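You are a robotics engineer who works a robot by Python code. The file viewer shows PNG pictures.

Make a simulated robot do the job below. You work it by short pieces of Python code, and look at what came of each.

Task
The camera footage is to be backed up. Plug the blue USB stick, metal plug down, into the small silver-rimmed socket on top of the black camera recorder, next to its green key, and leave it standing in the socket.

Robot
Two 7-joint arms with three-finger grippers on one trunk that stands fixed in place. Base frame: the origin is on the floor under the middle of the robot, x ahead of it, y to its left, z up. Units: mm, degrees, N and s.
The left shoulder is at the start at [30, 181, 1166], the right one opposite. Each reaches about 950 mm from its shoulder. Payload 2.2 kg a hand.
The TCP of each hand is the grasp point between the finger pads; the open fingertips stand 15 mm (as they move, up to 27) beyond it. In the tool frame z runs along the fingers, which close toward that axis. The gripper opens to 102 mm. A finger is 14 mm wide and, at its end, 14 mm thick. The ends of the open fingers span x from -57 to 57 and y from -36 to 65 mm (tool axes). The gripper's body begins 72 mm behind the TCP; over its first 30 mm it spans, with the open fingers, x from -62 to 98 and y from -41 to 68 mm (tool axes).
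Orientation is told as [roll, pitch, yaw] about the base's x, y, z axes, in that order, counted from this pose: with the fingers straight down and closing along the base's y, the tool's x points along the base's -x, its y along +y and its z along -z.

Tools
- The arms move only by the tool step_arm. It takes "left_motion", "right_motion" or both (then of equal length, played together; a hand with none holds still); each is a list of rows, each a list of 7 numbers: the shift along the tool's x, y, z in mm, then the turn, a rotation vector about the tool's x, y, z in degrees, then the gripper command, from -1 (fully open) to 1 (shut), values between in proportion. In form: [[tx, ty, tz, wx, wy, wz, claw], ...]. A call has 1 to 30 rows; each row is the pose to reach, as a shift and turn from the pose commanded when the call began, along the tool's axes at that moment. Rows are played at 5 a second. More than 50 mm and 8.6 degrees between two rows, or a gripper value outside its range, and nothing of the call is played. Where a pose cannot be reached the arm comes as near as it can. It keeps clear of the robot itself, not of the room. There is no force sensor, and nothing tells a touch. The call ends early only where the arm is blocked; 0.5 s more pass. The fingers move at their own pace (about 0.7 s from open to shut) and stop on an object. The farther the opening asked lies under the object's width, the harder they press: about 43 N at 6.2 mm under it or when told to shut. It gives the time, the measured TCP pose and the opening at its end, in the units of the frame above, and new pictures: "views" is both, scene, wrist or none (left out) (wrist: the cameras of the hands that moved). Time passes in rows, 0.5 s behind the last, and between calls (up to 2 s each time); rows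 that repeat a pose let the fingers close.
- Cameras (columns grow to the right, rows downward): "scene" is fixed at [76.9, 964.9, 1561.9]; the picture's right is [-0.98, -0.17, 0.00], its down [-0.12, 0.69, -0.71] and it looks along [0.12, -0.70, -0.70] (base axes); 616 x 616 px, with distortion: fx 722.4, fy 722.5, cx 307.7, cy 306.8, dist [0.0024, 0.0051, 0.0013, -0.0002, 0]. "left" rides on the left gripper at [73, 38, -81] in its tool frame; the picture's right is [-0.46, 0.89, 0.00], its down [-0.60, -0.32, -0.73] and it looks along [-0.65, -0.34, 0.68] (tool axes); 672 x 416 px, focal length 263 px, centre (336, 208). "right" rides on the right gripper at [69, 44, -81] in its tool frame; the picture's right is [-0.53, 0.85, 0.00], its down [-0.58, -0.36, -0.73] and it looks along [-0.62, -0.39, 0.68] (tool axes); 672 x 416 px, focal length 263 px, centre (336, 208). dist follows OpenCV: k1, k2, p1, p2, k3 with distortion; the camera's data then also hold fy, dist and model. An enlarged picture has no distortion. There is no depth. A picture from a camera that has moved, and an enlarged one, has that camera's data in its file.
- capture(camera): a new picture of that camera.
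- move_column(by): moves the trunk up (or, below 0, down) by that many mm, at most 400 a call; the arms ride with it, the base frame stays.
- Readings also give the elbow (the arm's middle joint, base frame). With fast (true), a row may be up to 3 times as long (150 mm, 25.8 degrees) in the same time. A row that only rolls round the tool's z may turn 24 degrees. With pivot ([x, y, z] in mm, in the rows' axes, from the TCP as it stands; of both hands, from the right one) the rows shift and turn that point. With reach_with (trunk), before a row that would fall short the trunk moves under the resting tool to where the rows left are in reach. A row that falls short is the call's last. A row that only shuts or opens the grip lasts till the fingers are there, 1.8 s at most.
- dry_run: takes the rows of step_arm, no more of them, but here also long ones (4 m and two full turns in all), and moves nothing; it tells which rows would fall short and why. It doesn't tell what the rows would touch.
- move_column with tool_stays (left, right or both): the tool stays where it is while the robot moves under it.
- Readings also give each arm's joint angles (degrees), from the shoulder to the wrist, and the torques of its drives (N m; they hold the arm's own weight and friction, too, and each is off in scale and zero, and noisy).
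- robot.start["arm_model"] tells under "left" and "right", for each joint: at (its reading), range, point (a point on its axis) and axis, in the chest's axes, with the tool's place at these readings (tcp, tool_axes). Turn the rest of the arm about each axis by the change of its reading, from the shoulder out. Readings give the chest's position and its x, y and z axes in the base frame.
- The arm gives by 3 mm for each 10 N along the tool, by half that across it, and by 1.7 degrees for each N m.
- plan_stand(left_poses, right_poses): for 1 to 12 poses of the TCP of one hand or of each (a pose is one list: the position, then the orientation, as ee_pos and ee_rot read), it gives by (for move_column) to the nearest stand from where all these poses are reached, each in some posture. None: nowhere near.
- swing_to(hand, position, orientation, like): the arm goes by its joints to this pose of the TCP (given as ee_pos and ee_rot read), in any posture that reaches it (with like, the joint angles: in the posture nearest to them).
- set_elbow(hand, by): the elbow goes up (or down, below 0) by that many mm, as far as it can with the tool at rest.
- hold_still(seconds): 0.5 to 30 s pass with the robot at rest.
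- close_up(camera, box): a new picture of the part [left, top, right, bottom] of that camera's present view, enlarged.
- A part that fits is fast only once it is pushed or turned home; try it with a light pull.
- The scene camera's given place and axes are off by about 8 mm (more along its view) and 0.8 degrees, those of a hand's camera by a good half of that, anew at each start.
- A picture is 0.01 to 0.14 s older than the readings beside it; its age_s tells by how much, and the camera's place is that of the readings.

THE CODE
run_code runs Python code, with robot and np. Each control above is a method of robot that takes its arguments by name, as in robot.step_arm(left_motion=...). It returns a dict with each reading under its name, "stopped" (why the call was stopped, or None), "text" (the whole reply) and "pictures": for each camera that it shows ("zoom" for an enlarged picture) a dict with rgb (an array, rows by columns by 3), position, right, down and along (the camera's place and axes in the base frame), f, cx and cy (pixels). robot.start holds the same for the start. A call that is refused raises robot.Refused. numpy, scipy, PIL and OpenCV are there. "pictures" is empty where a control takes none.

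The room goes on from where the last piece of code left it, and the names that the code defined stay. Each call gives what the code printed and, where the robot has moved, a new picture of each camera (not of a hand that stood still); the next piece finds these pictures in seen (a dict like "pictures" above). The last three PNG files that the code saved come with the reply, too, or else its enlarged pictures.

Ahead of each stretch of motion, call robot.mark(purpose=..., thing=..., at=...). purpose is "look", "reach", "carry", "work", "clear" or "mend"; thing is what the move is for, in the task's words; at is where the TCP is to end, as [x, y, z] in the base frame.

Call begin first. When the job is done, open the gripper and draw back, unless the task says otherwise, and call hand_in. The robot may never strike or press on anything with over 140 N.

Request:
begin()

```text
The code runs in /workdir/runs/start0.
time_s: 0.0
left_ee_pos: [343.0, 402.7, 1169.2]
left_ee_rot: [-0.1, 0.1, 0.0]
left_finger_gap: 100.1
left_joint angles: [22.1, -10.1, 7.3, 112.1, -20.6, 64.4, -14.1]
left_joint torques: [-2.24, -9.76, -9.9, -7.43, -0.04, 0.06, -0.01]
left_elbow: [27.0, 308.0, 1519.3]
right_ee_pos: [495.6, 19.5, 1178.3]
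right_ee_rot: [0.0, 0.1, 0.0]
right_finger_gap: 99.4
right_joint angles: [-30.4, 20.4, 19.6, 79.1, -18.1, 72.2, 37.6]
right_joint torques: [-6.11, -15.18, -13.52, -8.43, 0.01, 0.17, -0.11]
right_elbow: [214.8, -181.2, 1480.4]
trunk travel left (down, up): [-250.0, 290.0]
chest position: [2.0, 2.4, 1164.3]
chest axes: [[1.0, 0.0004, -0.0023], [-0.0004, 1.0, -0.0012], [0.0023, 0.0012, 1.0]]
at 0 s; pictures: scene, right, left
```

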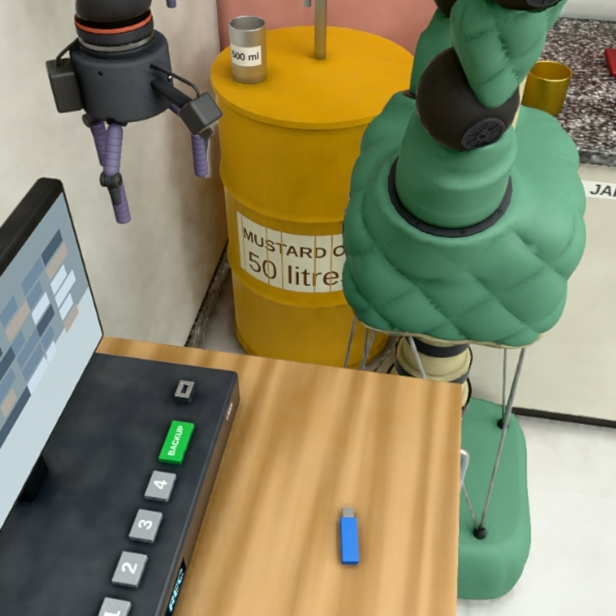

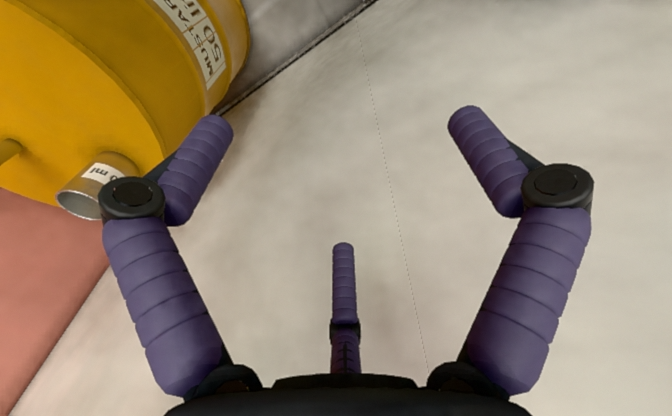

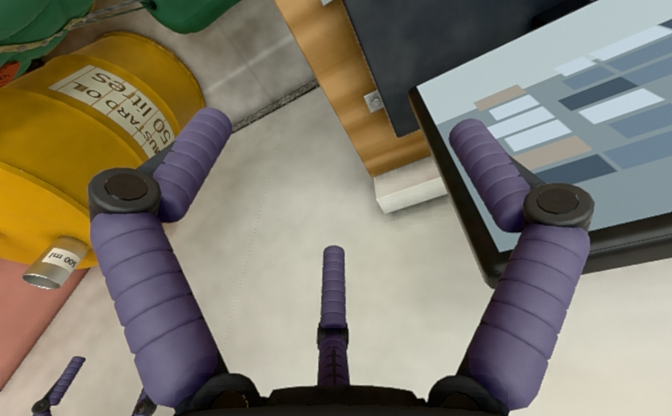

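```python
import numpy as np, cv2
from PIL import Image
np.set_printoptions(precision=3, suppress=True)
print(robot.start.keys())
print(robot.start['arm_model'])
for k,p in robot.start['pictures'].items():
    print(k,{a:b for a,b in p.items() if a!='rgb'})
r=robot.close_up(camera='scene',box=[300,485,400,585]); z1=r['pictures']['zoom']; print({a:b for a,b in z1.items() if a!='rgb'}, z1['rgb'].shape)
r=robot.close_up(camera='scene',box=[140,350,240,450]); z2=r['pictures']['zoom']
r=robot.close_up(camera='left',box=[320,50,440,150]); z3=r['pictures']['zoom']
print(r['text'])
```

```text
dict_keys(['stopped', 'text', 'time_s', 'left_ee_pos', 'left_ee_rot', 'left_finger_gap', 'left_joint angles', 'left_joint torques', 'left_elbow', 'right_ee_pos', 'right_ee_rot', 'right_finger_gap', 'right_joint angles', 'right_joint torques', 'right_elbow', 'trunk travel left (down, up)', 'chest position', 'chest axes', 'pictures', 'arm_model'])
{'left': {'at': [22.05, -10.12, 7.31, 112.07, -20.62, 64.37, -14.08], 'range': [[-129.0, 129.0], [-84.0, 118.0], [-26.0, 95.0], [2.0, 147.0], [-164.0, 164.0], [-115.0, 115.0], [-172.0, 172.0]], 'point': [[27.7, 122.6, -155.8], [27.4, 179.8, 1.6], [-3.5, 231.2, 179.0], [22.8, 305.9, 352.8], [131.2, 347.0, 337.5], [337.1, 398.7, 236.6], [337.3, 398.8, 166.6]], 'axis': [[-0.0021, 0.3418, 0.9398], [-0.3747, 0.871, -0.3176], [-0.3747, 0.871, -0.3176], [-0.3747, 0.871, -0.3176], [-0.876, -0.2203, 0.4292], [-0.2437, 0.9698, 0.0004], [-0.0035, -0.0013, 1.0]], 'slides': [False, False, False, False, False, False, False], 'tcp': [337.9, 399.0, 8.1], 'tool_axes': [[-1.0, -0.0005, -0.0035], [-0.0005, 1.0, 0.0013], [0.0035, 0.0013, -1.0]]}, 'right': {'at': [-30.37, 20.39, 19.56, 79.1, -18.12, 72.2, 37.62], 'range': [[-129.0, 129.0], [-84.0, 118.0], [-26.0, 95.0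], [2.0, 147.0], [-164.0, 164.0], [-115.0, 115.0], [-172.0, 172.0]], 'point': [[27.7, -125.0, -156.1], [27.4, -182.7, 1.2], [83.2, -212.1, 177.4], [211.8, -182.1, 315.5], [311.1, -120.4, 316.6], [488.5, 16.4, 245.5], [488.8, 16.5, 175.5]], 'axis': [[0.0021, 0.344, -0.939], [-0.5063, 0.8101, 0.2957], [-0.5063, 0.8101, 0.2957], [-0.5063, 0.8101, 0.2957], [0.7549, 0.5821, -0.3022], [-0.6109, 0.7917, -0.0009], [0.0035, 0.0016, -1.0]], 'slides': [False, False, False, False, False, False, False], 'tcp': [489.3, 16.7, 17.0], 'tool_axes': [[-1.0, -0.0005, -0.0035], [-0.0005, 1.0, 0.0016], [0.0035, 0.0016, -1.0]]}}
scene {'position': array([  76.9,  964.9, 1561.9]), 'right': array([-0.985, -0.174,  0.   ]), 'down': array([-0.123,  0.693, -0.71 ]), 'along': array([ 0.124, -0.7  , -0.704]), 'f': 722.4, 'cx': 307.7, 'cy': 306.8, 'fy': 722.5, 'dist': array([ 0.002,  0.005,  0.001, -0.   ,  0.   ]), 'model': 'radial', 'age_s': 0.091}
right {'position': array([ 425.8,   64.1, 1260. ]), 'right': array([ 0.533,  0.846, -0.001]), 'down': array([ 0.579, -0.363,  0.73 ]), 'along': array([ 0.618, -0.39 , -0.683]), 'f': 262.7, 'cx': 336.0, 'cy': 208.0, 'age_s': 0.074}
left {'position': array([ 271. ,  440.7, 1249.5]), 'right': array([ 0.464,  0.886, -0.002]), 'down': array([ 0.605, -0.315,  0.731]), 'along': array([ 0.647, -0.341, -0.682]), 'f': 262.7, 'cx': 336.0, 'cy': 208.0, 'age_s': 0.074}
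{'position': array([  76.9,  964.9, 1561.9]), 'right': array([-0.985, -0.174,  0.   ]), 'down': array([-0.123,  0.693, -0.71 ]), 'along': array([ 0.124, -0.7  , -0.704]), 'f': 4451.8, 'cx': 47.4, 'cy': -1095.8, 'age_s': 0.091} (616, 616, 3)
4.16 times; it has an f, cx and cy of its own
at 0 s; pictures: 002_zoom.png, 003_zoom.png, 004_zoom.png
```

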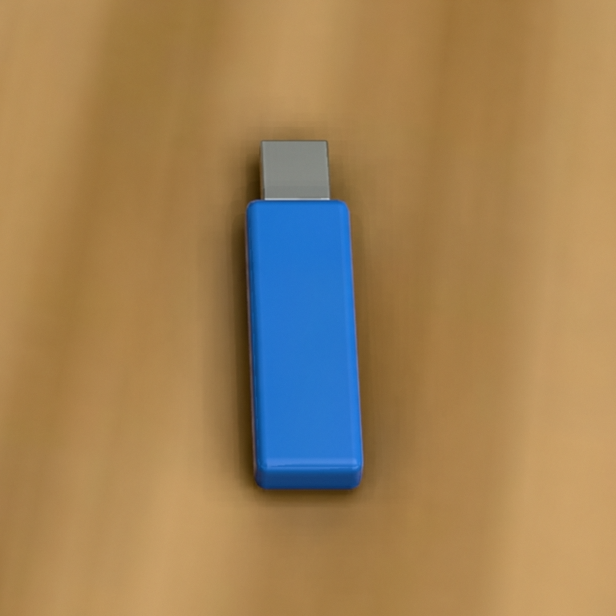

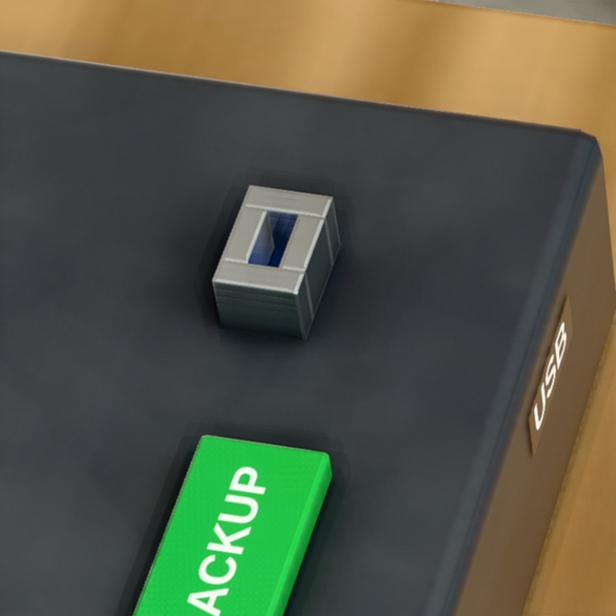

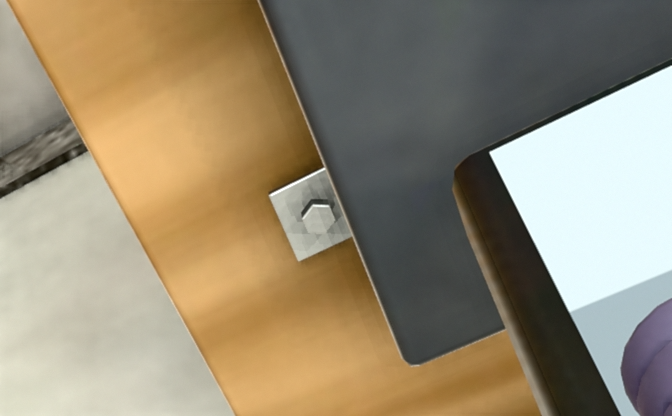

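```python
def ray(p,u,v):
    x=(u-p['cx'])/p['f']; y=(v-p['cy'])/p.get('fy',p['f'])
    if 'dist' in p and p['dist'] is not None:
        K=np.array([[p['f'],0,p['cx']],[0,p.get('fy',p['f']),p['cy']],[0,0,1]])
        x,y=cv2.undistortPoints(np.array([[[u,v]]],float),K,np.array(p['dist'],float))[0,0]
    d=x*np.array(p['right'])+y*np.array(p['down'])+np.array(p['along'])
    return np.array(p['position'],float),d/np.linalg.norm(d)
def atz(p,u,v,z):
    o,d=ray(p,u,v); return o+d*(z-o[2])/d[2]
def proj(p,X):
    X=np.array(X,float)-p['position']; z=X@p['along']
    return np.array([p['cx']+p['f']*(X@p['right'])/z,p['cy']+p['f']*(X@p['down'])/z])
def tri(obs):
    A=np.zeros((3,3));b=np.zeros(3)
    for p,u,v in obs:
        o,d=ray(p,u,v);M=np.eye(3)-np.outer(d,d);A+=M;b+=M@o
    X=np.linalg.solve(A,b)
    return X,[np.linalg.norm(np.cross(X-ray(*o)[0],ray(*o)[1])) for o in obs]
S0=robot.start['pictures']['scene'];L0=robot.start['pictures']['left']
z4=robot.close_up(camera='left',box=[260,0,420,100])['pictures']['zoom']
z5=robot.close_up(camera='scene',box=[60,300,300,540])['pictures']['zoom']
z6=robot.close_up(camera='scene',box=[300,330,540,570])['pictures']['zoom']
for z in [z1,z2,z3,z4,z5,z6]: print(z['f'],z['cx'],z['cy'])
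```

```text
4451.8 47.4 -1095.8
4451.8 1032.9 -265.8
1092.9 153.0 657.3
1092.9 319.4 865.3
1855.5 635.7 17.8
1854.2 19.7 -58.9
at 0 s; pictures: 005_zoom.png, 006_zoom.png, 007_zoom.png
```

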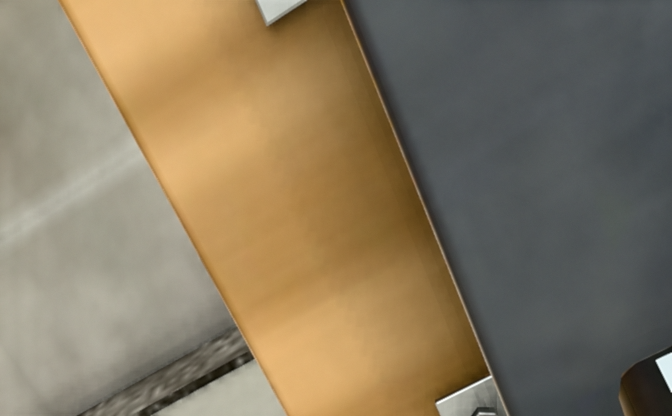

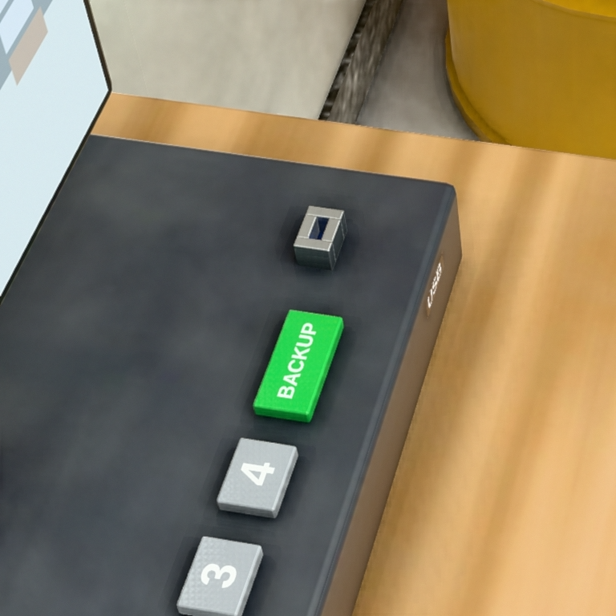

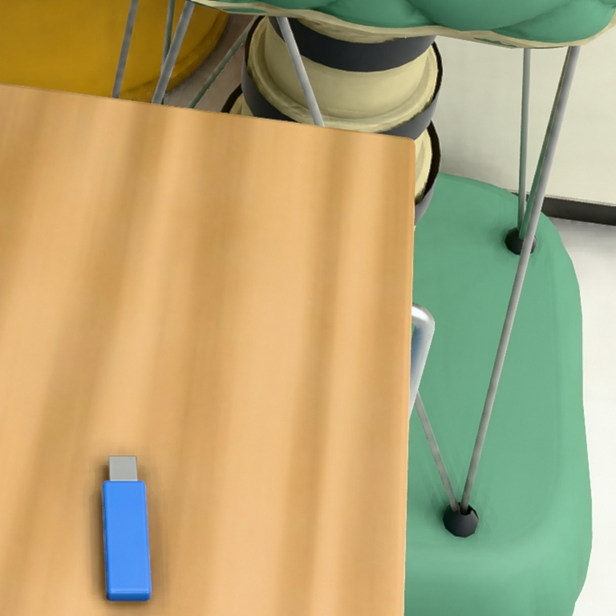

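```python
def plane(p,a,b):
    o,d1=ray(p,*a);_,d2=ray(p,*b);n=np.cross(d1,d2);return o,n/np.linalg.norm(n)
def line_hit(p,uv,pl):
    o,d=ray(p,*uv);return o+d*((pl[0]-o)@pl[1])/(d@pl[1])
pl=plane(z4,(60,0),(288,415))
for p,uv in [(z5,(112,93)),(z5,(615,158)),(z6,(0,85)),(z6,(413,138))]:
    print('desk',line_hit(p,uv,pl))
pl=plane(z4,(342,0),(508,415))
for p,uv in [(z5,(92,135)),(z5,(450,183))]:
    print('rec',line_hit(p,uv,pl))
for z in [800,850,900]:
    print(z,'stick',atz(z1,294,141,z),atz(z1,308,465,z),'sock',atz(z2,273,238,z+55))
```

```text
desk [476.54  338.358 824.152]
desk [198.47  340.446 828.768]
desk [198.157 339.476 824.703]
desk [-15.309 341.204 828.771]
rec [442.102 419.287 886.266]
rec [262.68  420.043 888.182]
800 stick [106.692 528.103 800.   ] [ 95.454 591.693 800.   ] sock [327.577 431.892 855.   ]
850 stick [104.737 556.768 850.   ] [ 94.236 616.185 850.   ] sock [309.846 469.592 905.   ]
900 stick [102.782 585.433 900.   ] [ 93.018 640.677 900.   ] sock [292.115 507.293 955.   ]
at 0 s; pictures: none, as the robot has not moved
```

```python
from scipy.spatial.transform import Rotation as Rot, Slerp
R0=np.diag([-1.,1,-1])
def e2R(e): return Rot.from_euler('xyz',e,degrees=True).as_matrix()@R0
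def R2e(R): return Rot.from_matrix(R@R0).as_euler('xyz',degrees=True)
def row(p0,Ra,p1,Rb,g):
    return list(Ra.T@(np.array(p1)-p0))+list(Rot.from_matrix(Ra.T@Rb).as_rotvec(degrees=True))+[g]
cmdP=np.array(robot.start['left_ee_pos']); cmdR=e2R(robot.start['left_ee_rot'])
Rg=e2R([0,0,-80]); Ri=np.array([[0,0,1],[0,-1,0],[1,0,0.]])
rows=[row(cmdP,cmdR,[100,575,950],Rg,0),row(cmdP,cmdR,[100,575,853],Rg,0),row(cmdP,cmdR,[100,575,950],Rg,0),row(cmdP,cmdR,[270,465,980],Ri,0),row(cmdP,cmdR,[290,465,925],Ri,0)]
for n in range(1,6):
    print(n,robot.dry_run(left_motion=rows[:n])['text'])
print(robot.plan_stand(left_poses=[[100,575,853]+list(R2e(Rg)),[290,465,925]+list(R2e(Ri))])['text'])
f1=robot.close_up(camera='scene',box=[40,40,240,240])['pictures']['zoom']
f2=robot.close_up(camera='left',box=[80,90,290,230])['pictures']['zoom']
f3=robot.close_up(camera='left',box=[250,230,420,400])['pictures']['zoom']
```

```text
1 every row is in reach
2 every row is in reach
3 every row is in reach
4 every row is in reach
5 every row is in reach
solution.py:74: UserWarning: Gimbal lock detected. Setting third angle to zero since it is not possible to uniquely determine all angles.
by: 0.0
at 0 s; pictures: scene, 014_zoom.png, 015_zoom.png, 016_zoom.png
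```

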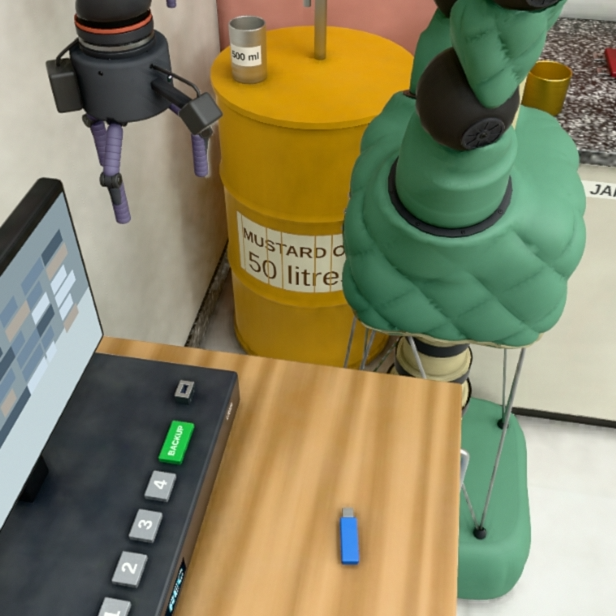

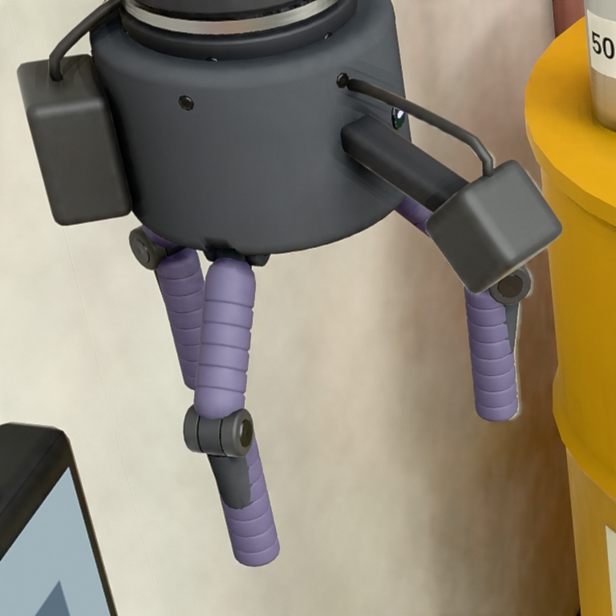

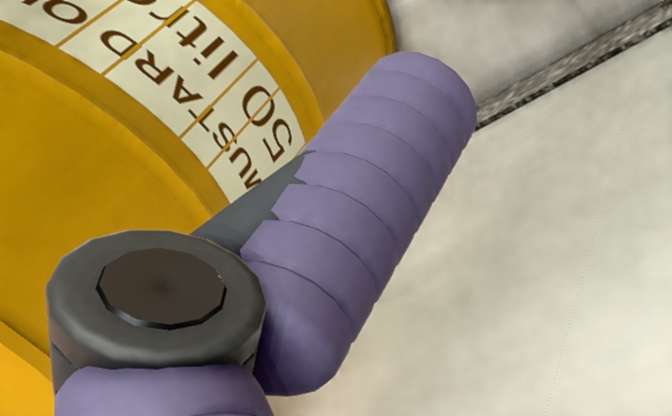

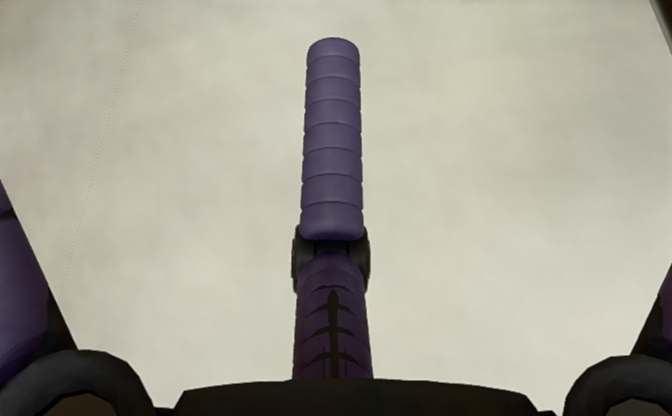

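```python
P0=np.array(robot.start['left_ee_pos']); Rs=e2R(robot.start['left_ee_rot'])
tool=lambda X,P=P0,R=Rs: R.T@(np.array(X)-P)
# finger A: plane x_tool=0 ; finger B: radial plane at -30deg
def onplane(p,uv,o,n):
    return line_hit(p,uv,(np.array(o,float),np.array(n,float)))
print('knuckle A',tool(tri([(f1,245,432),(L0,560,203)])[0]),tri([(f1,245,432),(L0,560,203)])[1])
print('knuckle B',tool(tri([(f1,511,287),(f2,160,288)])[0]),tri([(f1,511,287),(f2,160,288)])[1])
for nm,ang in [('A',90),('B',-30),('C',210)]:
    for z in [-30,0,15]:
        X=P0+Rs@np.array([58*np.cos(np.radians(ang)),58*np.sin(np.radians(ang)),z])
        print(nm,z,proj(f1,X),proj(L0,X),proj(f2,X),proj(f3,X))
# stick
for h in [9]:
    zt=826+h
    c=[atz(z1,*uv,zt) for uv in [(247,201),(350,201),(363,468),(254,468)]]
    print(np.array(c)); print('w',np.linalg.norm(c[0]-c[1]),np.linalg.norm(c[2]-c[3]),'l',np.linalg.norm(c[0]-c[3]))
    c=[atz(z1,*uv,zt-2.2) for uv in [(262,141),(327,141),(329,199),(264,199)]]
    print(np.array(c)); print('w',np.linalg.norm(c[0]-c[1]))
    print('bottom',atz(z1,308,490,826))
c=[atz(z2,*uv,899) for uv in [(249,185),(333,197),(298,293),(212,281)]];print(np.array(c))
c=[atz(z2,*uv,899) for uv in [(267,210),(297,214),(279,267),(248,263)]];print(np.array(c))
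print(atz(z2,306,340,887),atz(z2,219,328,887))
print('rec edge',atz(z5,452,186,887),atz(z5,322,615,887))
print('key',[atz(z5,*uv,893) for uv in [(289,310),(343,316),(310,413),(254,405)]])
am=robot.start['arm_model']['left']
CP=np.array(robot.start['chest position']); CA=np.array(robot.start['chest axes']).T
def fk(q,CP=CP):
    T=np.eye(4);pts=[]
    for i in range(7):
        p=np.array(am['point'][i]);a=np.array(am['axis'][i]);a=a/np.linalg.norm(a)
        pts.append(CP+CA@(T[:3,:3]@p+T[:3,3]))
        Rm=Rot.from_rotvec(a*np.radians(q[i]-am['at'][i])).as_matrix()
        M=np.eye(4);M[:3,:3]=Rm;M[:3,3]=p-Rm@p;T=T@M
    return CP+CA@(T[:3,:3]@np.array(am['tcp'])+T[:3,3]),CA@T[:3,:3]@np.array(am['tool_axes']).T,np.array(pts)
from scipy.optimize import least_squares
rg=np.array(am['range'])
def ik(P,R,q0):
    def f(q):
        p,r,_=fk(q);return np.r_[p-P,Rot.from_matrix(r.T@R).as_rotvec(degrees=True)*3,(q-q0)*0.02]
    s=least_squares(f,np.clip(q0,rg[:,0]+.01,rg[:,1]-.01),bounds=(rg[:,0],rg[:,1]));return s.x,np.linalg.norm(s.fun[:6])
q=np.array(am['at'])
way=[(P0,Rs),([100,575,950],Rg),([100,575,853],Rg),([100,575,950],Rg),([270,465,980],Ri),([290,465,925],Ri)]
for (a,Ra),(b,Rb) in zip(way,way[1:]):
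    sl=Slerp([0,1],Rot.from_matrix([Ra,Rb]))
    for t in np.linspace(0,1,9)[1:]:
        q,e=ik(np.array(a)*(1-t)+np.array(b)*t,sl(t).as_matrix(),q)
    print(b,q.round(0),round(e,2),fk(q)[2][3:6].round(0).tolist())
```

```text
knuckle A [  6.882  67.558 -29.094] [np.float64(6.143857291292591), np.float64(6.143857291292617)]
knuckle B [ 40.195 -95.665  20.407] [np.float64(3.659067426356867), np.float64(3.659067426356837)]
A -30 [220.111 390.382] [517.836 209.602] [1325.087  355.362] [783.404 -49.878]
A 0 [239.6   475.612] [478.523 148.337] [1208.254  173.291] [ 687.193 -199.813]
A 15 [248.884 516.218] [464.62 126.67] [1166.936  108.9  ] [ 653.168 -252.838]
B -30 [474.058 250.587] [154.985 199.343] [246.755 324.872] [-104.593  -74.987]
B 0 [484.572 333.464] [195.409 138.364] [366.887 143.653] [  -5.666 -224.219]
B 15 [489.6   373.095] [209.531 117.061] [408.854  80.344] [  28.894 -276.353]
C -30 [169.646 222.378] [331.387 320.473] [770.991 684.849] [327.111 221.452]
C 0 [188.807 304.645] [331.992 269.006] [772.787 531.9  ] [328.59   95.499]
C 15 [197.976 344.015] [332.238 248.004] [773.52  469.484] [329.194  44.1  ]
[[112.001 561.475 835.   ]
 [ 93.818 558.252 835.   ]
 [ 85.253 607.728 835.   ]
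 [103.636 610.986 835.   ]]
w 18.46720159421386 18.669549357030373 l 50.2131042316722
[[111.136 547.922 832.8  ]
 [ 99.504 545.861 832.8  ]
 [ 97.639 557.288 832.8  ]
 [109.153 559.329 832.8  ]]
w 11.813526012106715
bottom [ 94.215 608.925 826.   ]
[[320.322 453.373 899.   ]
 [303.602 453.418 899.   ]
 [303.481 476.939 899.   ]
 [320.247 477.017 899.   ]]
[[315.106 458.698 899.   ]
 [309.18  458.643 899.   ]
 [308.807 471.597 899.   ]
 [314.855 471.696 899.   ]]
[302.836 478.664 887.   ] [319.921 478.802 887.   ]
rec edge [261.621 420.722 887.   ] [258.468 641.397 887.   ]
key [array([313.531, 507.501, 893.   ]), array([289.107, 506.465, 893.   ]), array([288.568, 557.142, 893.   ]), array([313.075, 557.465, 893.   ])]
[100, 575, 950] [  79.    2.   14.  118.   -8.   27. -152.] 0.01 [[47.0, 391.0, 1469.0], [67.0, 473.0, 1388.0], [100.0, 575.0, 1179.0]]
[100, 575, 853] [  80.   13.   20.  112.  -13.   15. -148.] 0.0 [[60.0, 455.0, 1405.0], [77.0, 518.0, 1308.0], [100.0, 575.0, 1082.0]]
[100, 575, 950] [  79.    2.   14.  117.   -8.   27. -152.] 0.0 [[47.0, 391.0, 1469.0], [67.0, 473.0, 1388.0], [100.0, 575.0, 1179.0]]
[270, 465, 980] [  88.  -17.   86.   83.  -88.  -89. -172.] 0.01 [[34.0, 379.0, 1317.0], [37.0, 432.0, 1213.0], [41.0, 465.0, 980.0]]
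[290, 465, 925] [  85.  -10.   95.   67.  -86.  -87. -172.] 2.52 [[44.0, 386.0, 1264.0], [52.0, 437.0, 1159.0], [62.0, 467.0, 926.0]]
at 0 s; pictures: none, as the robot has not moved
```

```python
def ikm(P,R,q0,dz):
    cp=CP+[0,0,dz]
    from scipy.optimize import minimize
    def con(x):
        p,r,_=fk(x[:7],cp);return np.r_[p-P,Rot.from_matrix(r.T@R).as_rotvec(degrees=True)*3]
    s=minimize(lambda x:-x[7],np.r_[q0,0],constraints=[{'type':'eq','fun':con},{'type':'ineq','fun':lambda x:np.r_[x[:7]-rg[:,0]-x[7],rg[:,1]-x[:7]-x[7]]}],method='SLSQP',options={'maxiter':300})
    return s.x,np.linalg.norm(con(s.x)),fk(s.x[:7],cp)[2]
for dz in [-200,-150,-100,-50,0,50,100,150,200,250]:
    x,e,pts=ikm([290,465,925],Ri,q,dz); x2,e2,_=ikm([100,575,853],Rg,np.array([80,13,20,112,-13,15,-148.]),dz);x3,e3,_=ikm([270,465,980],Ri,q,dz)
    print(dz,x.round(0),round(e,2),pts[3].round(0),'| hi',x3[7].round(0),'| grasp',x2.round(0),round(e2,2))
for dz in [0,100]:
    x,e,pts=ikm([290,465,925],Ri,np.array([85,0,50,100,94,87,8.]),dz);print('flip',dz,x.round(0),e)
```

```text
-200 [  83.  -44.   77.  100.  -85.  -85. -154.   18.] 0.0 [  30.  280. 1218.] | hi 26.0 | grasp [  78.    1.   -8.  126.   -6.   42. -154.   18.] 0.0
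-150 [  84.  -37.   83.   94.  -85.  -86. -160.   12.] 0.0 [  34.  312. 1236.] | hi 19.0 | grasp [  78.    6.   -7.  128.   -7.   34. -153.   19.] 0.0
-100 [  84.  -30.   88.   86.  -85.  -87. -165.    7.] 0.0 [  38.  342. 1249.] | hi 12.0 | grasp [  79.   11.   -3.  127.   -9.   26. -152.   20.] 0.0
-50 [  84.  -20.   93.   77.  -85.  -87. -170.    2.] 0.0 [  41.  366. 1258.] | hi 7.0 | grasp [  79.   16.    0.  125.  -11.   19. -150.   22.] 0.0
0 [  85.  -10.   96.   67.  -85.  -88. -173.   -1.] 0.0 [  44.  384. 1263.] | hi 3.0 | grasp [  80.   21.    5.  121.  -15.   13. -146.   26.] 0.0
50 [  85.    2.   98.   55.  -85.  -88. -175.   -3.] 0.0 [  45.  395. 1265.] | hi -1.0 | grasp [  80.   26.   12.  115.  -21.    9. -140.   32.] 0.0
100 [  85.   14.   98.   43.  -86.  -88. -175.   -3.] 0.0 [  46.  399. 1266.] | hi -3.0 | grasp [  81.   29.   20.  106.  -31.    6. -131.   41.] 0.0
150 [  85.   28.   98.   29.  -86.  -88. -175.   -3.] 0.0 [  47.  395. 1265.] | hi -3.0 | grasp [  81.   35.   23.   99.  -48.    4. -114.   48.] 0.0
200 [  86.   43.   95.   14.  -86.  -88. -172.   -0.] 0.0 [  47.  382. 1262.] | hi -3.0 | grasp [ 81.  44.  22.  94. -79.   3. -83.  48.] 0.0
250 [  86.   59.   88.    3.  -86.  -88. -171.    1.] 0.0 [  46.  371. 1259.] | hi -1.0 | grasp [ 82.  49.  27.  84. -78.   3. -84.  47.] 0.02
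flip 0 [85.  8. 69. 87. 95. 89. -4. 26.] 1.822396249637701e-09
flip 100 [85. 28. 69. 70. 95. 89. -7. 26.] 2.454656930163393e-09
at 0 s; pictures: none, as the robot has not moved
```

```python
def pose(r): return np.array(r['left_ee_pos']),e2R(r['left_ee_rot'])
def show(r):
    print({k:r[k] for k in ['stopped','time_s','left_ee_pos','left_ee_rot','left_finger_gap','left_joint angles','left_joint torques','chest position'] if k in r})
cmdG=-1.0
def mkrows(poses):
    return [[float(x) for x in row(cmdP,cmdR,p,R,g)] for p,R,g in poses]
def play(poses,views='both',**kw):
    global cmdP,cmdR,cmdG,last
    r=robot.step_arm(left_motion=mkrows(poses),views=views,**kw) if views else robot.step_arm(left_motion=mkrows(poses),**kw)
    cmdP,cmdR,cmdG=np.array(poses[-1][0],float),poses[-1][1],poses[-1][2]
    last=r;show(r);return r
def ease(n):
    t=np.arange(1,n+1)/n
    return 0.5*t+0.5*(1-np.cos(np.pi*t))/2
def seg(P,R,g,n,P_=None,R_=None,g_=None):
    P_=cmdP if P_ is None else np.array(P_,float);R_=cmdR if R_ is None else R_;g_=cmdG if g_ is None else g_
    sl=Slerp([0,1],Rot.from_matrix([R_,R]))
    return [(P_+(np.array(P)-P_)*s,sl(min(s,1)).as_matrix(),g_+(g-g_)*s) for s in ease(n)]
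print('monitor corner',tri([(S0,50,178),(L0,492,287)]))
poses=seg([99,580,1090],Rg,0.0,13)
d=robot.dry_run(left_motion=mkrows(poses));print(d['text'])
robot.mark(purpose='reach',thing='blue USB stick',at=[99,580,940])
r=play(poses)
A1=r['pictures']; pA1=pose(r)
zA1=robot.close_up(camera='left',box=[236,0,436,124])['pictures']['zoom']
print(proj(A1['left'],[99,580,835]),proj(A1['left'],[312,465,899]))
```

```text
monitor corner (array([ 410.795,  455.142, 1183.518]), [np.float64(7.232427914963319), np.float64(7.232427914963072)])
every row is in reach
{'stopped': None, 'time_s': 4.0, 'left_ee_pos': [98.2, 577.8, 1091.7], 'left_ee_rot': [0.3, 0.0, -79.8], 'left_finger_gap': 49.3, 'left_joint angles': [78.5, -11.4, 7.3, 115.5, -4.8, 48.7, -155.9], 'left_joint torques': [0.05, -13.29, -11.16, -7.05, 0.09, 0.1, -0.08], 'chest position': [1.5, 2.7, 1164.3]}
[335.543  31.595] [560.43   98.147]
at 4 s; pictures: scene, left, 020_zoom.png
```

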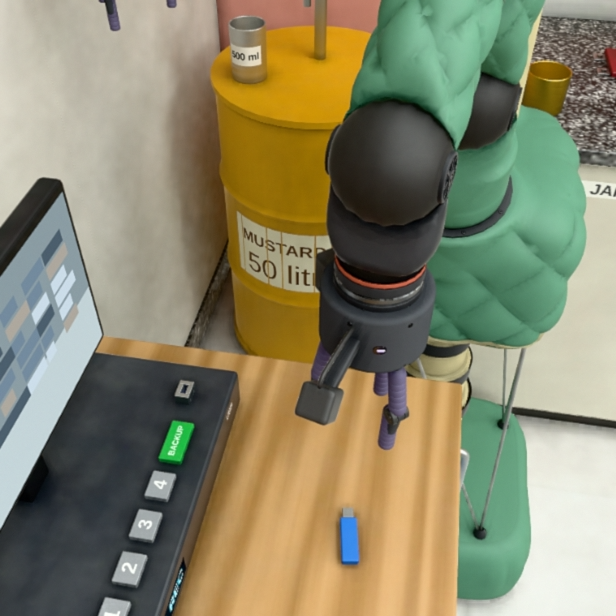

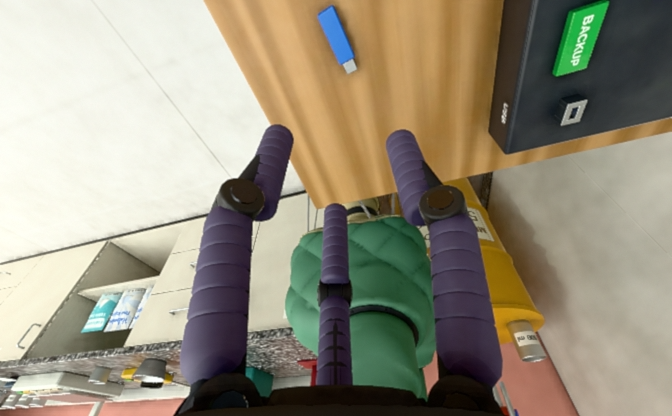

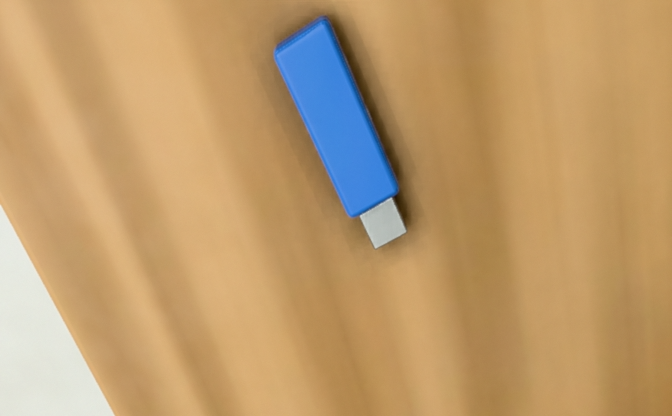

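```python
def cu(cam,cx,cy,w):
    h=w*416/672 if cam!='scene' else w
    W,H=(672,416) if cam!='scene' else (616,616)
    l=min(max(cx-w/2,0),W-w);t=min(max(cy-h/2,0),H-h)
    return robot.close_up(camera=cam,box=[int(round(l)),int(round(t)),int(round(l+w)),int(round(t+h))])['pictures']['zoom']
zA1s=cu('left',337,38,112)
zA1k=cu('left',572,110,112)
zA1r=cu('left',560,75,240)
for z in (zA1s,zA1k,zA1r,A1['left']):print({a:b for a,b in z.items() if a!='rgb'})
```

```text
{'position': array([ 121.5,  654.7, 1172.8]), 'right': array([ 0.954, -0.301,  0.005]), 'down': array([-0.209, -0.651,  0.73 ]), 'along': array([-0.217, -0.697, -0.683]), 'f': 1561.3, 'cx': 330.1, 'cy': 1218.3, 'age_s': 0.082}
{'position': array([ 121.5,  654.7, 1172.8]), 'right': array([ 0.954, -0.301,  0.005]), 'down': array([-0.209, -0.651,  0.73 ]), 'along': array([-0.217, -0.697, -0.683]), 'f': 1561.3, 'cx': -1066.5, 'cy': 790.4, 'age_s': 0.082}
{'position': array([ 121.5,  654.7, 1172.8]), 'right': array([ 0.954, -0.301,  0.005]), 'down': array([-0.209, -0.651,  0.73 ]), 'along': array([-0.217, -0.697, -0.683]), 'f': 735.6, 'cx': -268.8, 'cy': 580.4, 'age_s': 0.082}
{'position': array([ 121.5,  654.7, 1172.8]), 'right': array([ 0.954, -0.301,  0.005]), 'down': array([-0.209, -0.651,  0.73 ]), 'along': array([-0.217, -0.697, -0.683]), 'f': 262.7, 'cx': 336.0, 'cy': 208.0, 'age_s': 0.082}
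at 4 s; pictures: 022_zoom.png, 023_zoom.png, 024_zoom.png
```

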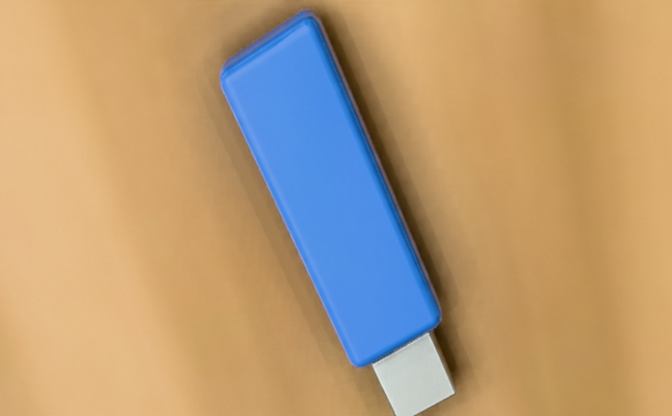

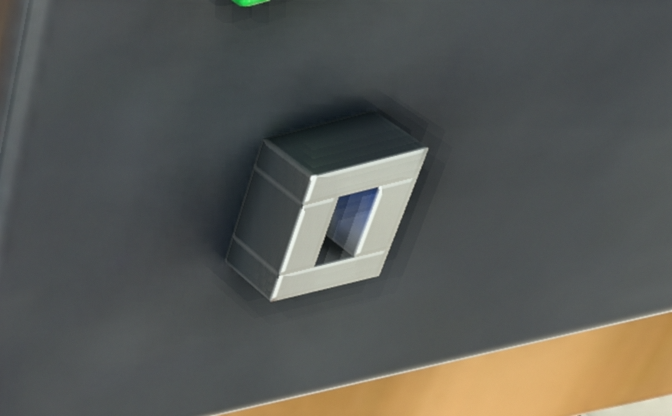

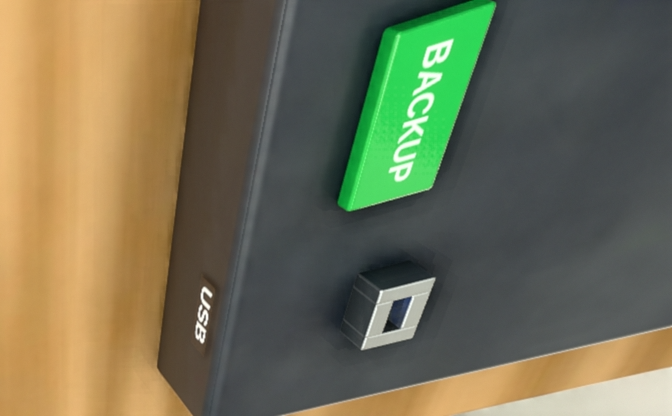

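```python
fA1=cu('scene',375,400,130)
fA1l=cu('left',338,180,220)
zA1d=cu('left',330,200,112)
```

```text
at 4 s; pictures: 025_zoom.png, 026_zoom.png, 027_zoom.png
```

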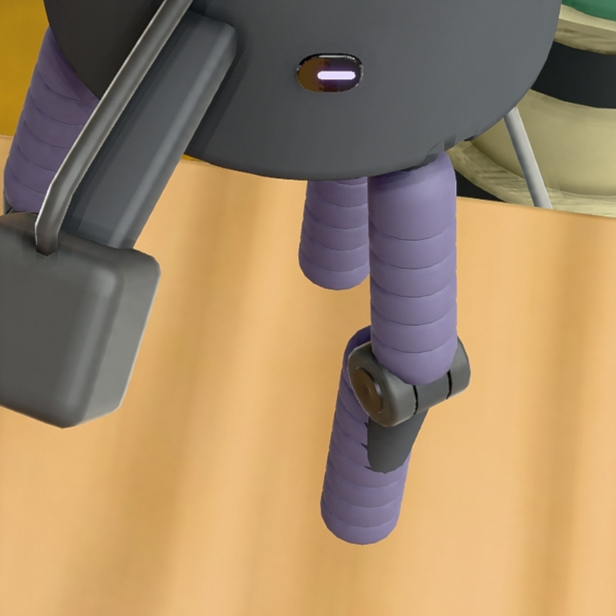

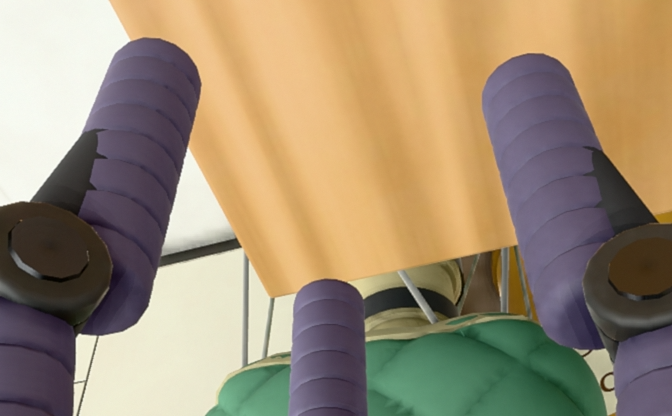

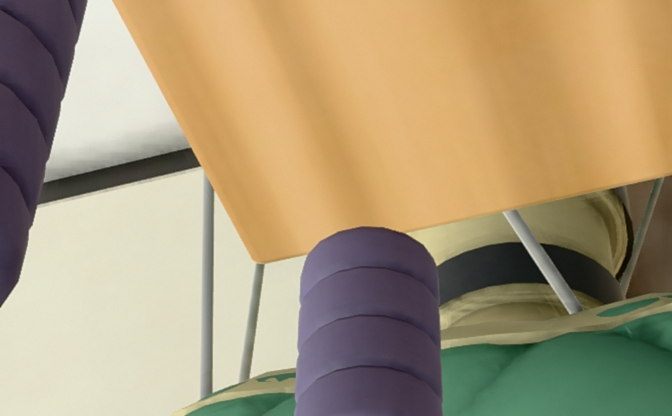

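```python
r=robot.move_column(by=-150);show(r);print(r['text'])
pA2=pose(r)
A2={'left':robot.capture(camera='left')['pictures']['left'],'scene':robot.capture(camera='scene')['pictures']['scene']}
u=proj(A2['left'],[99,580,835]);print(u,proj(A2['left'],[312,465,899]))
zA2s=cu('left',u[0],u[1]+3,170)
u=proj(A2['left'],[312,465,888])
zA2k=cu('left',u[0],u[1],140)
fA2=cu('scene',360,490,170)
```

```text
{'stopped': None, 'time_s': 6.6, 'left_ee_pos': [98.4, 577.6, 941.0], 'left_ee_rot': [0.3, 0.0, -79.8], 'left_finger_gap': 49.3, 'left_joint angles': [78.4, -10.2, 5.0, 116.7, -4.8, 48.8, -155.8], 'left_joint torques': [-0.57, -12.74, -10.11, -7.48, -0.05, -0.05, 0.02], 'chest position': [1.5, 0.8, 1014.1]}
time_s: 6.6
left_ee_pos: [98.4, 577.6, 941.0]
left_ee_rot: [0.3, 0.0, -79.8]
left_finger_gap: 49.3
left_joint angles: [78.4, -10.2, 5.0, 116.7, -4.8, 48.8, -155.8]
left_joint torques: [-0.57, -12.74, -10.11, -7.48, -0.05, -0.05, 0.02]
left_elbow: [26.0, 298.5, 1372.2]
right_ee_pos: [493.8, 19.2, 1028.6]
right_ee_rot: [-0.1, 0.1, 0.1]
right_finger_gap: 99.4
right_joint angles: [-30.3, 20.8, 18.8, 79.3, -18.1, 72.4, 37.5]
right_joint torques: [-5.72, -15.13, -13.46, -8.21, -0.06, -0.01, -0.09]
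right_elbow: [216.2, -177.1, 1327.8]
trunk travel left (down, up): [-100.0, 440.0]
chest position: [1.5, 0.8, 1014.1]
chest axes: [[1.0, 0.0, -0.0018], [0.0, 1.0, -0.0015], [0.0018, 0.0015, 1.0]]
[334.697  91.115] [691.982 199.467]
at 7 s; pictures: scene, right, left, 031_zoom.png, 032_zoom.png, 033_zoom.png
```

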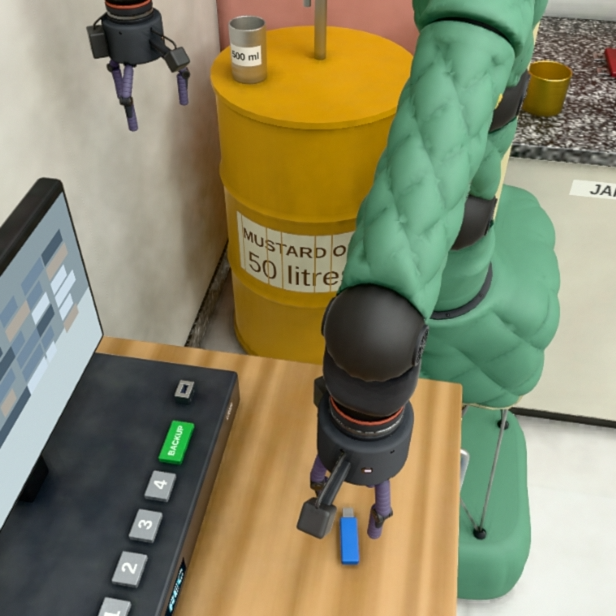

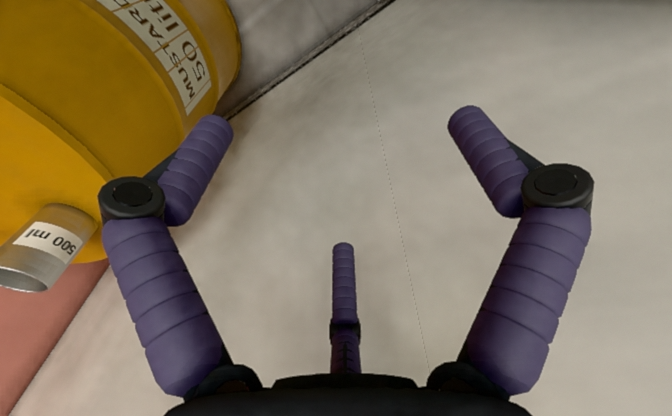

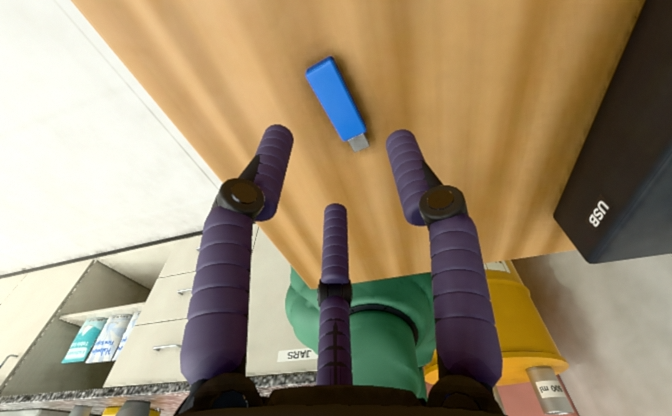

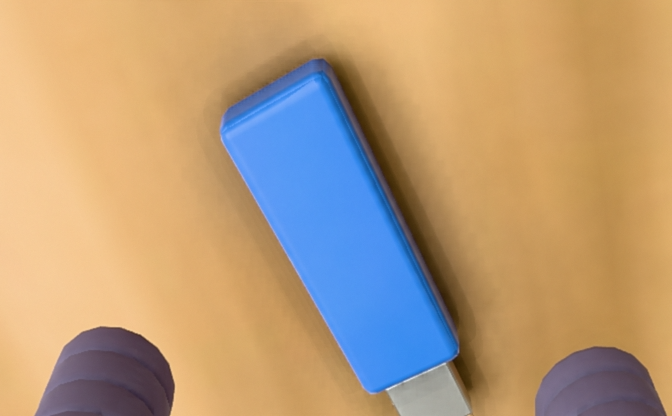

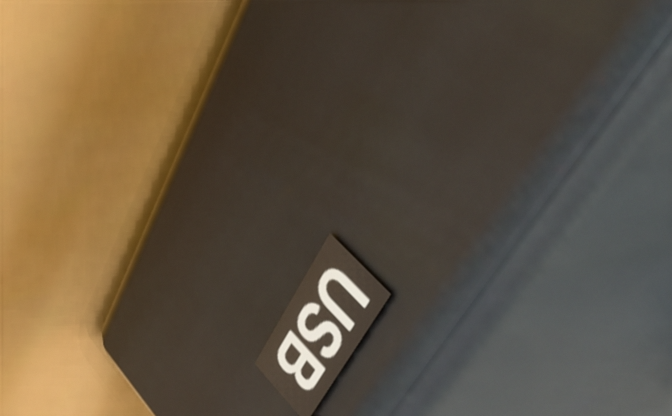

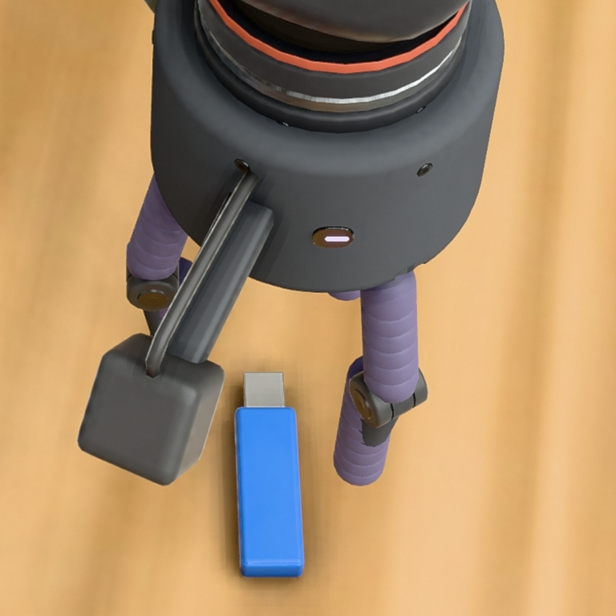

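```python
zA2p=cu('left',352,128,112)
zA2d=cu('left',325,250,112)
zA2k2=cu('left',592,222,112)
```

```text
at 7 s; pictures: 035_zoom.png, 036_zoom.png, 037_zoom.png
```

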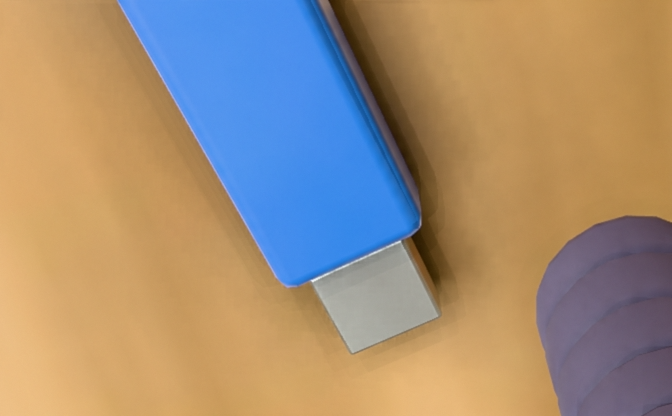

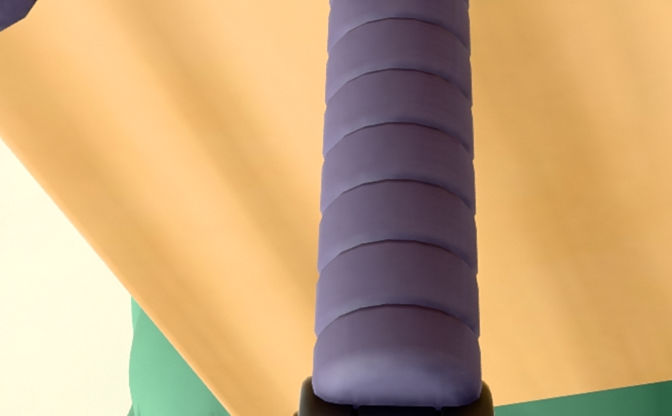

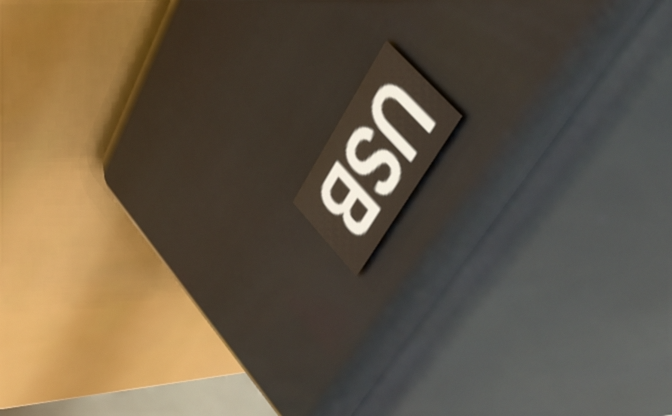

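```python
fB=cu('left',262,165,140)
fA=cu('left',418,168,140)
sL=cu('scene',225,400,102)
```

```text
at 7 s; pictures: 038_zoom.png, 039_zoom.png, 040_zoom.png
```

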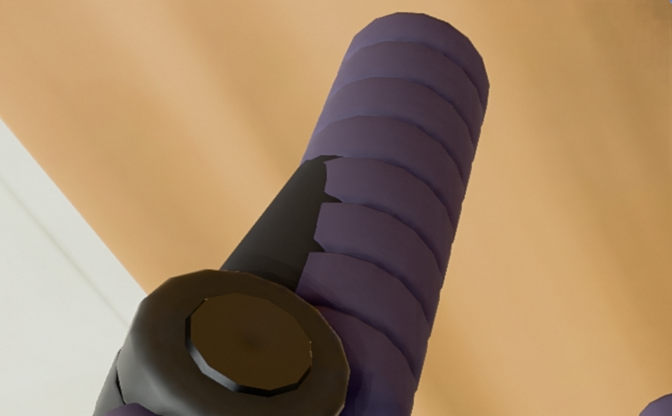

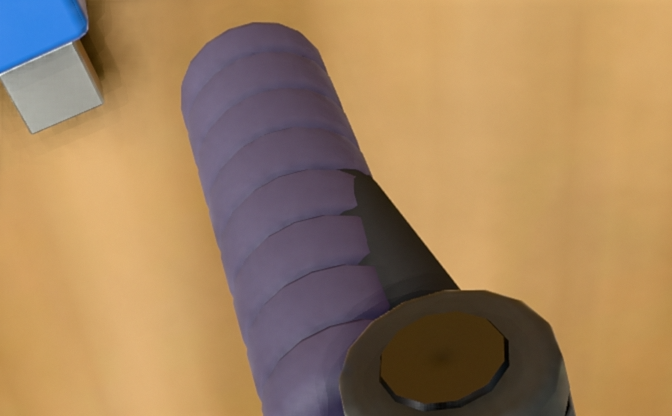

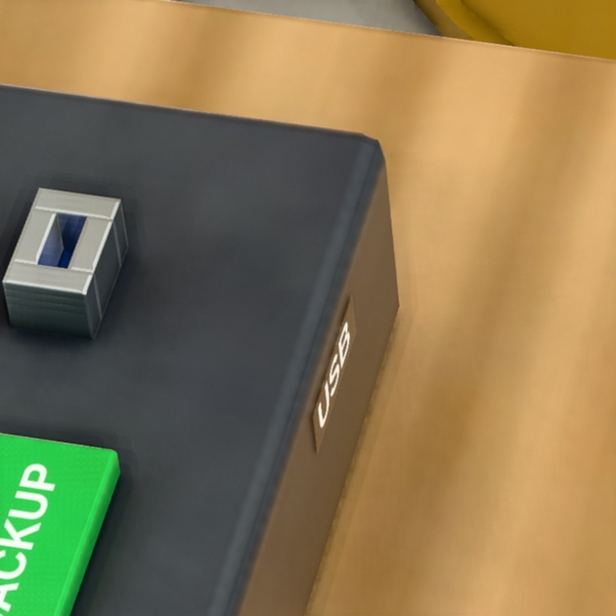

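```python
def Cmat(p):
    M=np.array([p['right'],p['down'],p['along']],float).T
    U,_,Vt=np.linalg.svd(M);return U@Vt
def und(p,uv):
    uv=np.atleast_2d(np.array(uv,float))
    xy=np.c_[(uv[:,0]-p['cx'])/p['f'],(uv[:,1]-p['cy'])/p.get('fy',p['f'])]
    if 'dist' in p:
        K=np.array([[p['f'],0,p['cx']],[0,p['fy'],p['cy']],[0,0,1]])
        xy=cv2.undistortPoints(uv[None],K,np.array(p['dist'],float))[0]
    return xy
def sil(p,box,step=10):
    im=cv2.GaussianBlur(p['rgb'].astype(np.float32),(0,0),1.0)
    s=(im[...,0]-im[...,2])
    m=(s<35).astype(np.uint8)
    cs,_=cv2.findContours(m,cv2.RETR_LIST,cv2.CHAIN_APPROX_NONE)
    pts=np.vstack([c[:,0] for c in cs]).astype(float)
    l,t,r_,b=box
    pts=pts[(pts[:,0]>l)&(pts[:,0]<r_)&(pts[:,1]>t)&(pts[:,1]<b)]
    return pts[::step]+0.5
sils=[(fB,'A2','B',sil(fB,(305,2,520,150))),(fB,'A2','B',sil(fB,(420,150,520,380))),
      (fA,'A2','A',sil(fA,(160,5,400,165))),(fA,'A2','A',sil(fA,(160,165,270,380))),
      (zA1d,'A1','C',sil(zA1d,(290,250,450,410))),(zA1d,'A1','C',sil(zA1d,(325,222,390,250),6)),(zA2d,'A2','C',sil(zA2d,(300,5,500,330),20)),
      (fA1,'A1','B',sil(fA1,(300,470,420,560),6)),(fA1,'A1','C',sil(fA1,(290,235,362,300),6)),(fA2,'A2','B',sil(fA2,(320,445,400,495),5))]
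tiles=[]
for p,_,_,pts in sils:
    im=p['rgb'].copy()
    for u,v in pts: cv2.circle(im,(int(u),int(v)),3,(255,0,0),-1)
    tiles.append(cv2.resize(im,(336,260)))
Image.fromarray(np.vstack([np.hstack(tiles[:5]),np.hstack(tiles[5:])])).save('sil.png')
```

```text
at 7 s; pictures: sil.png
```

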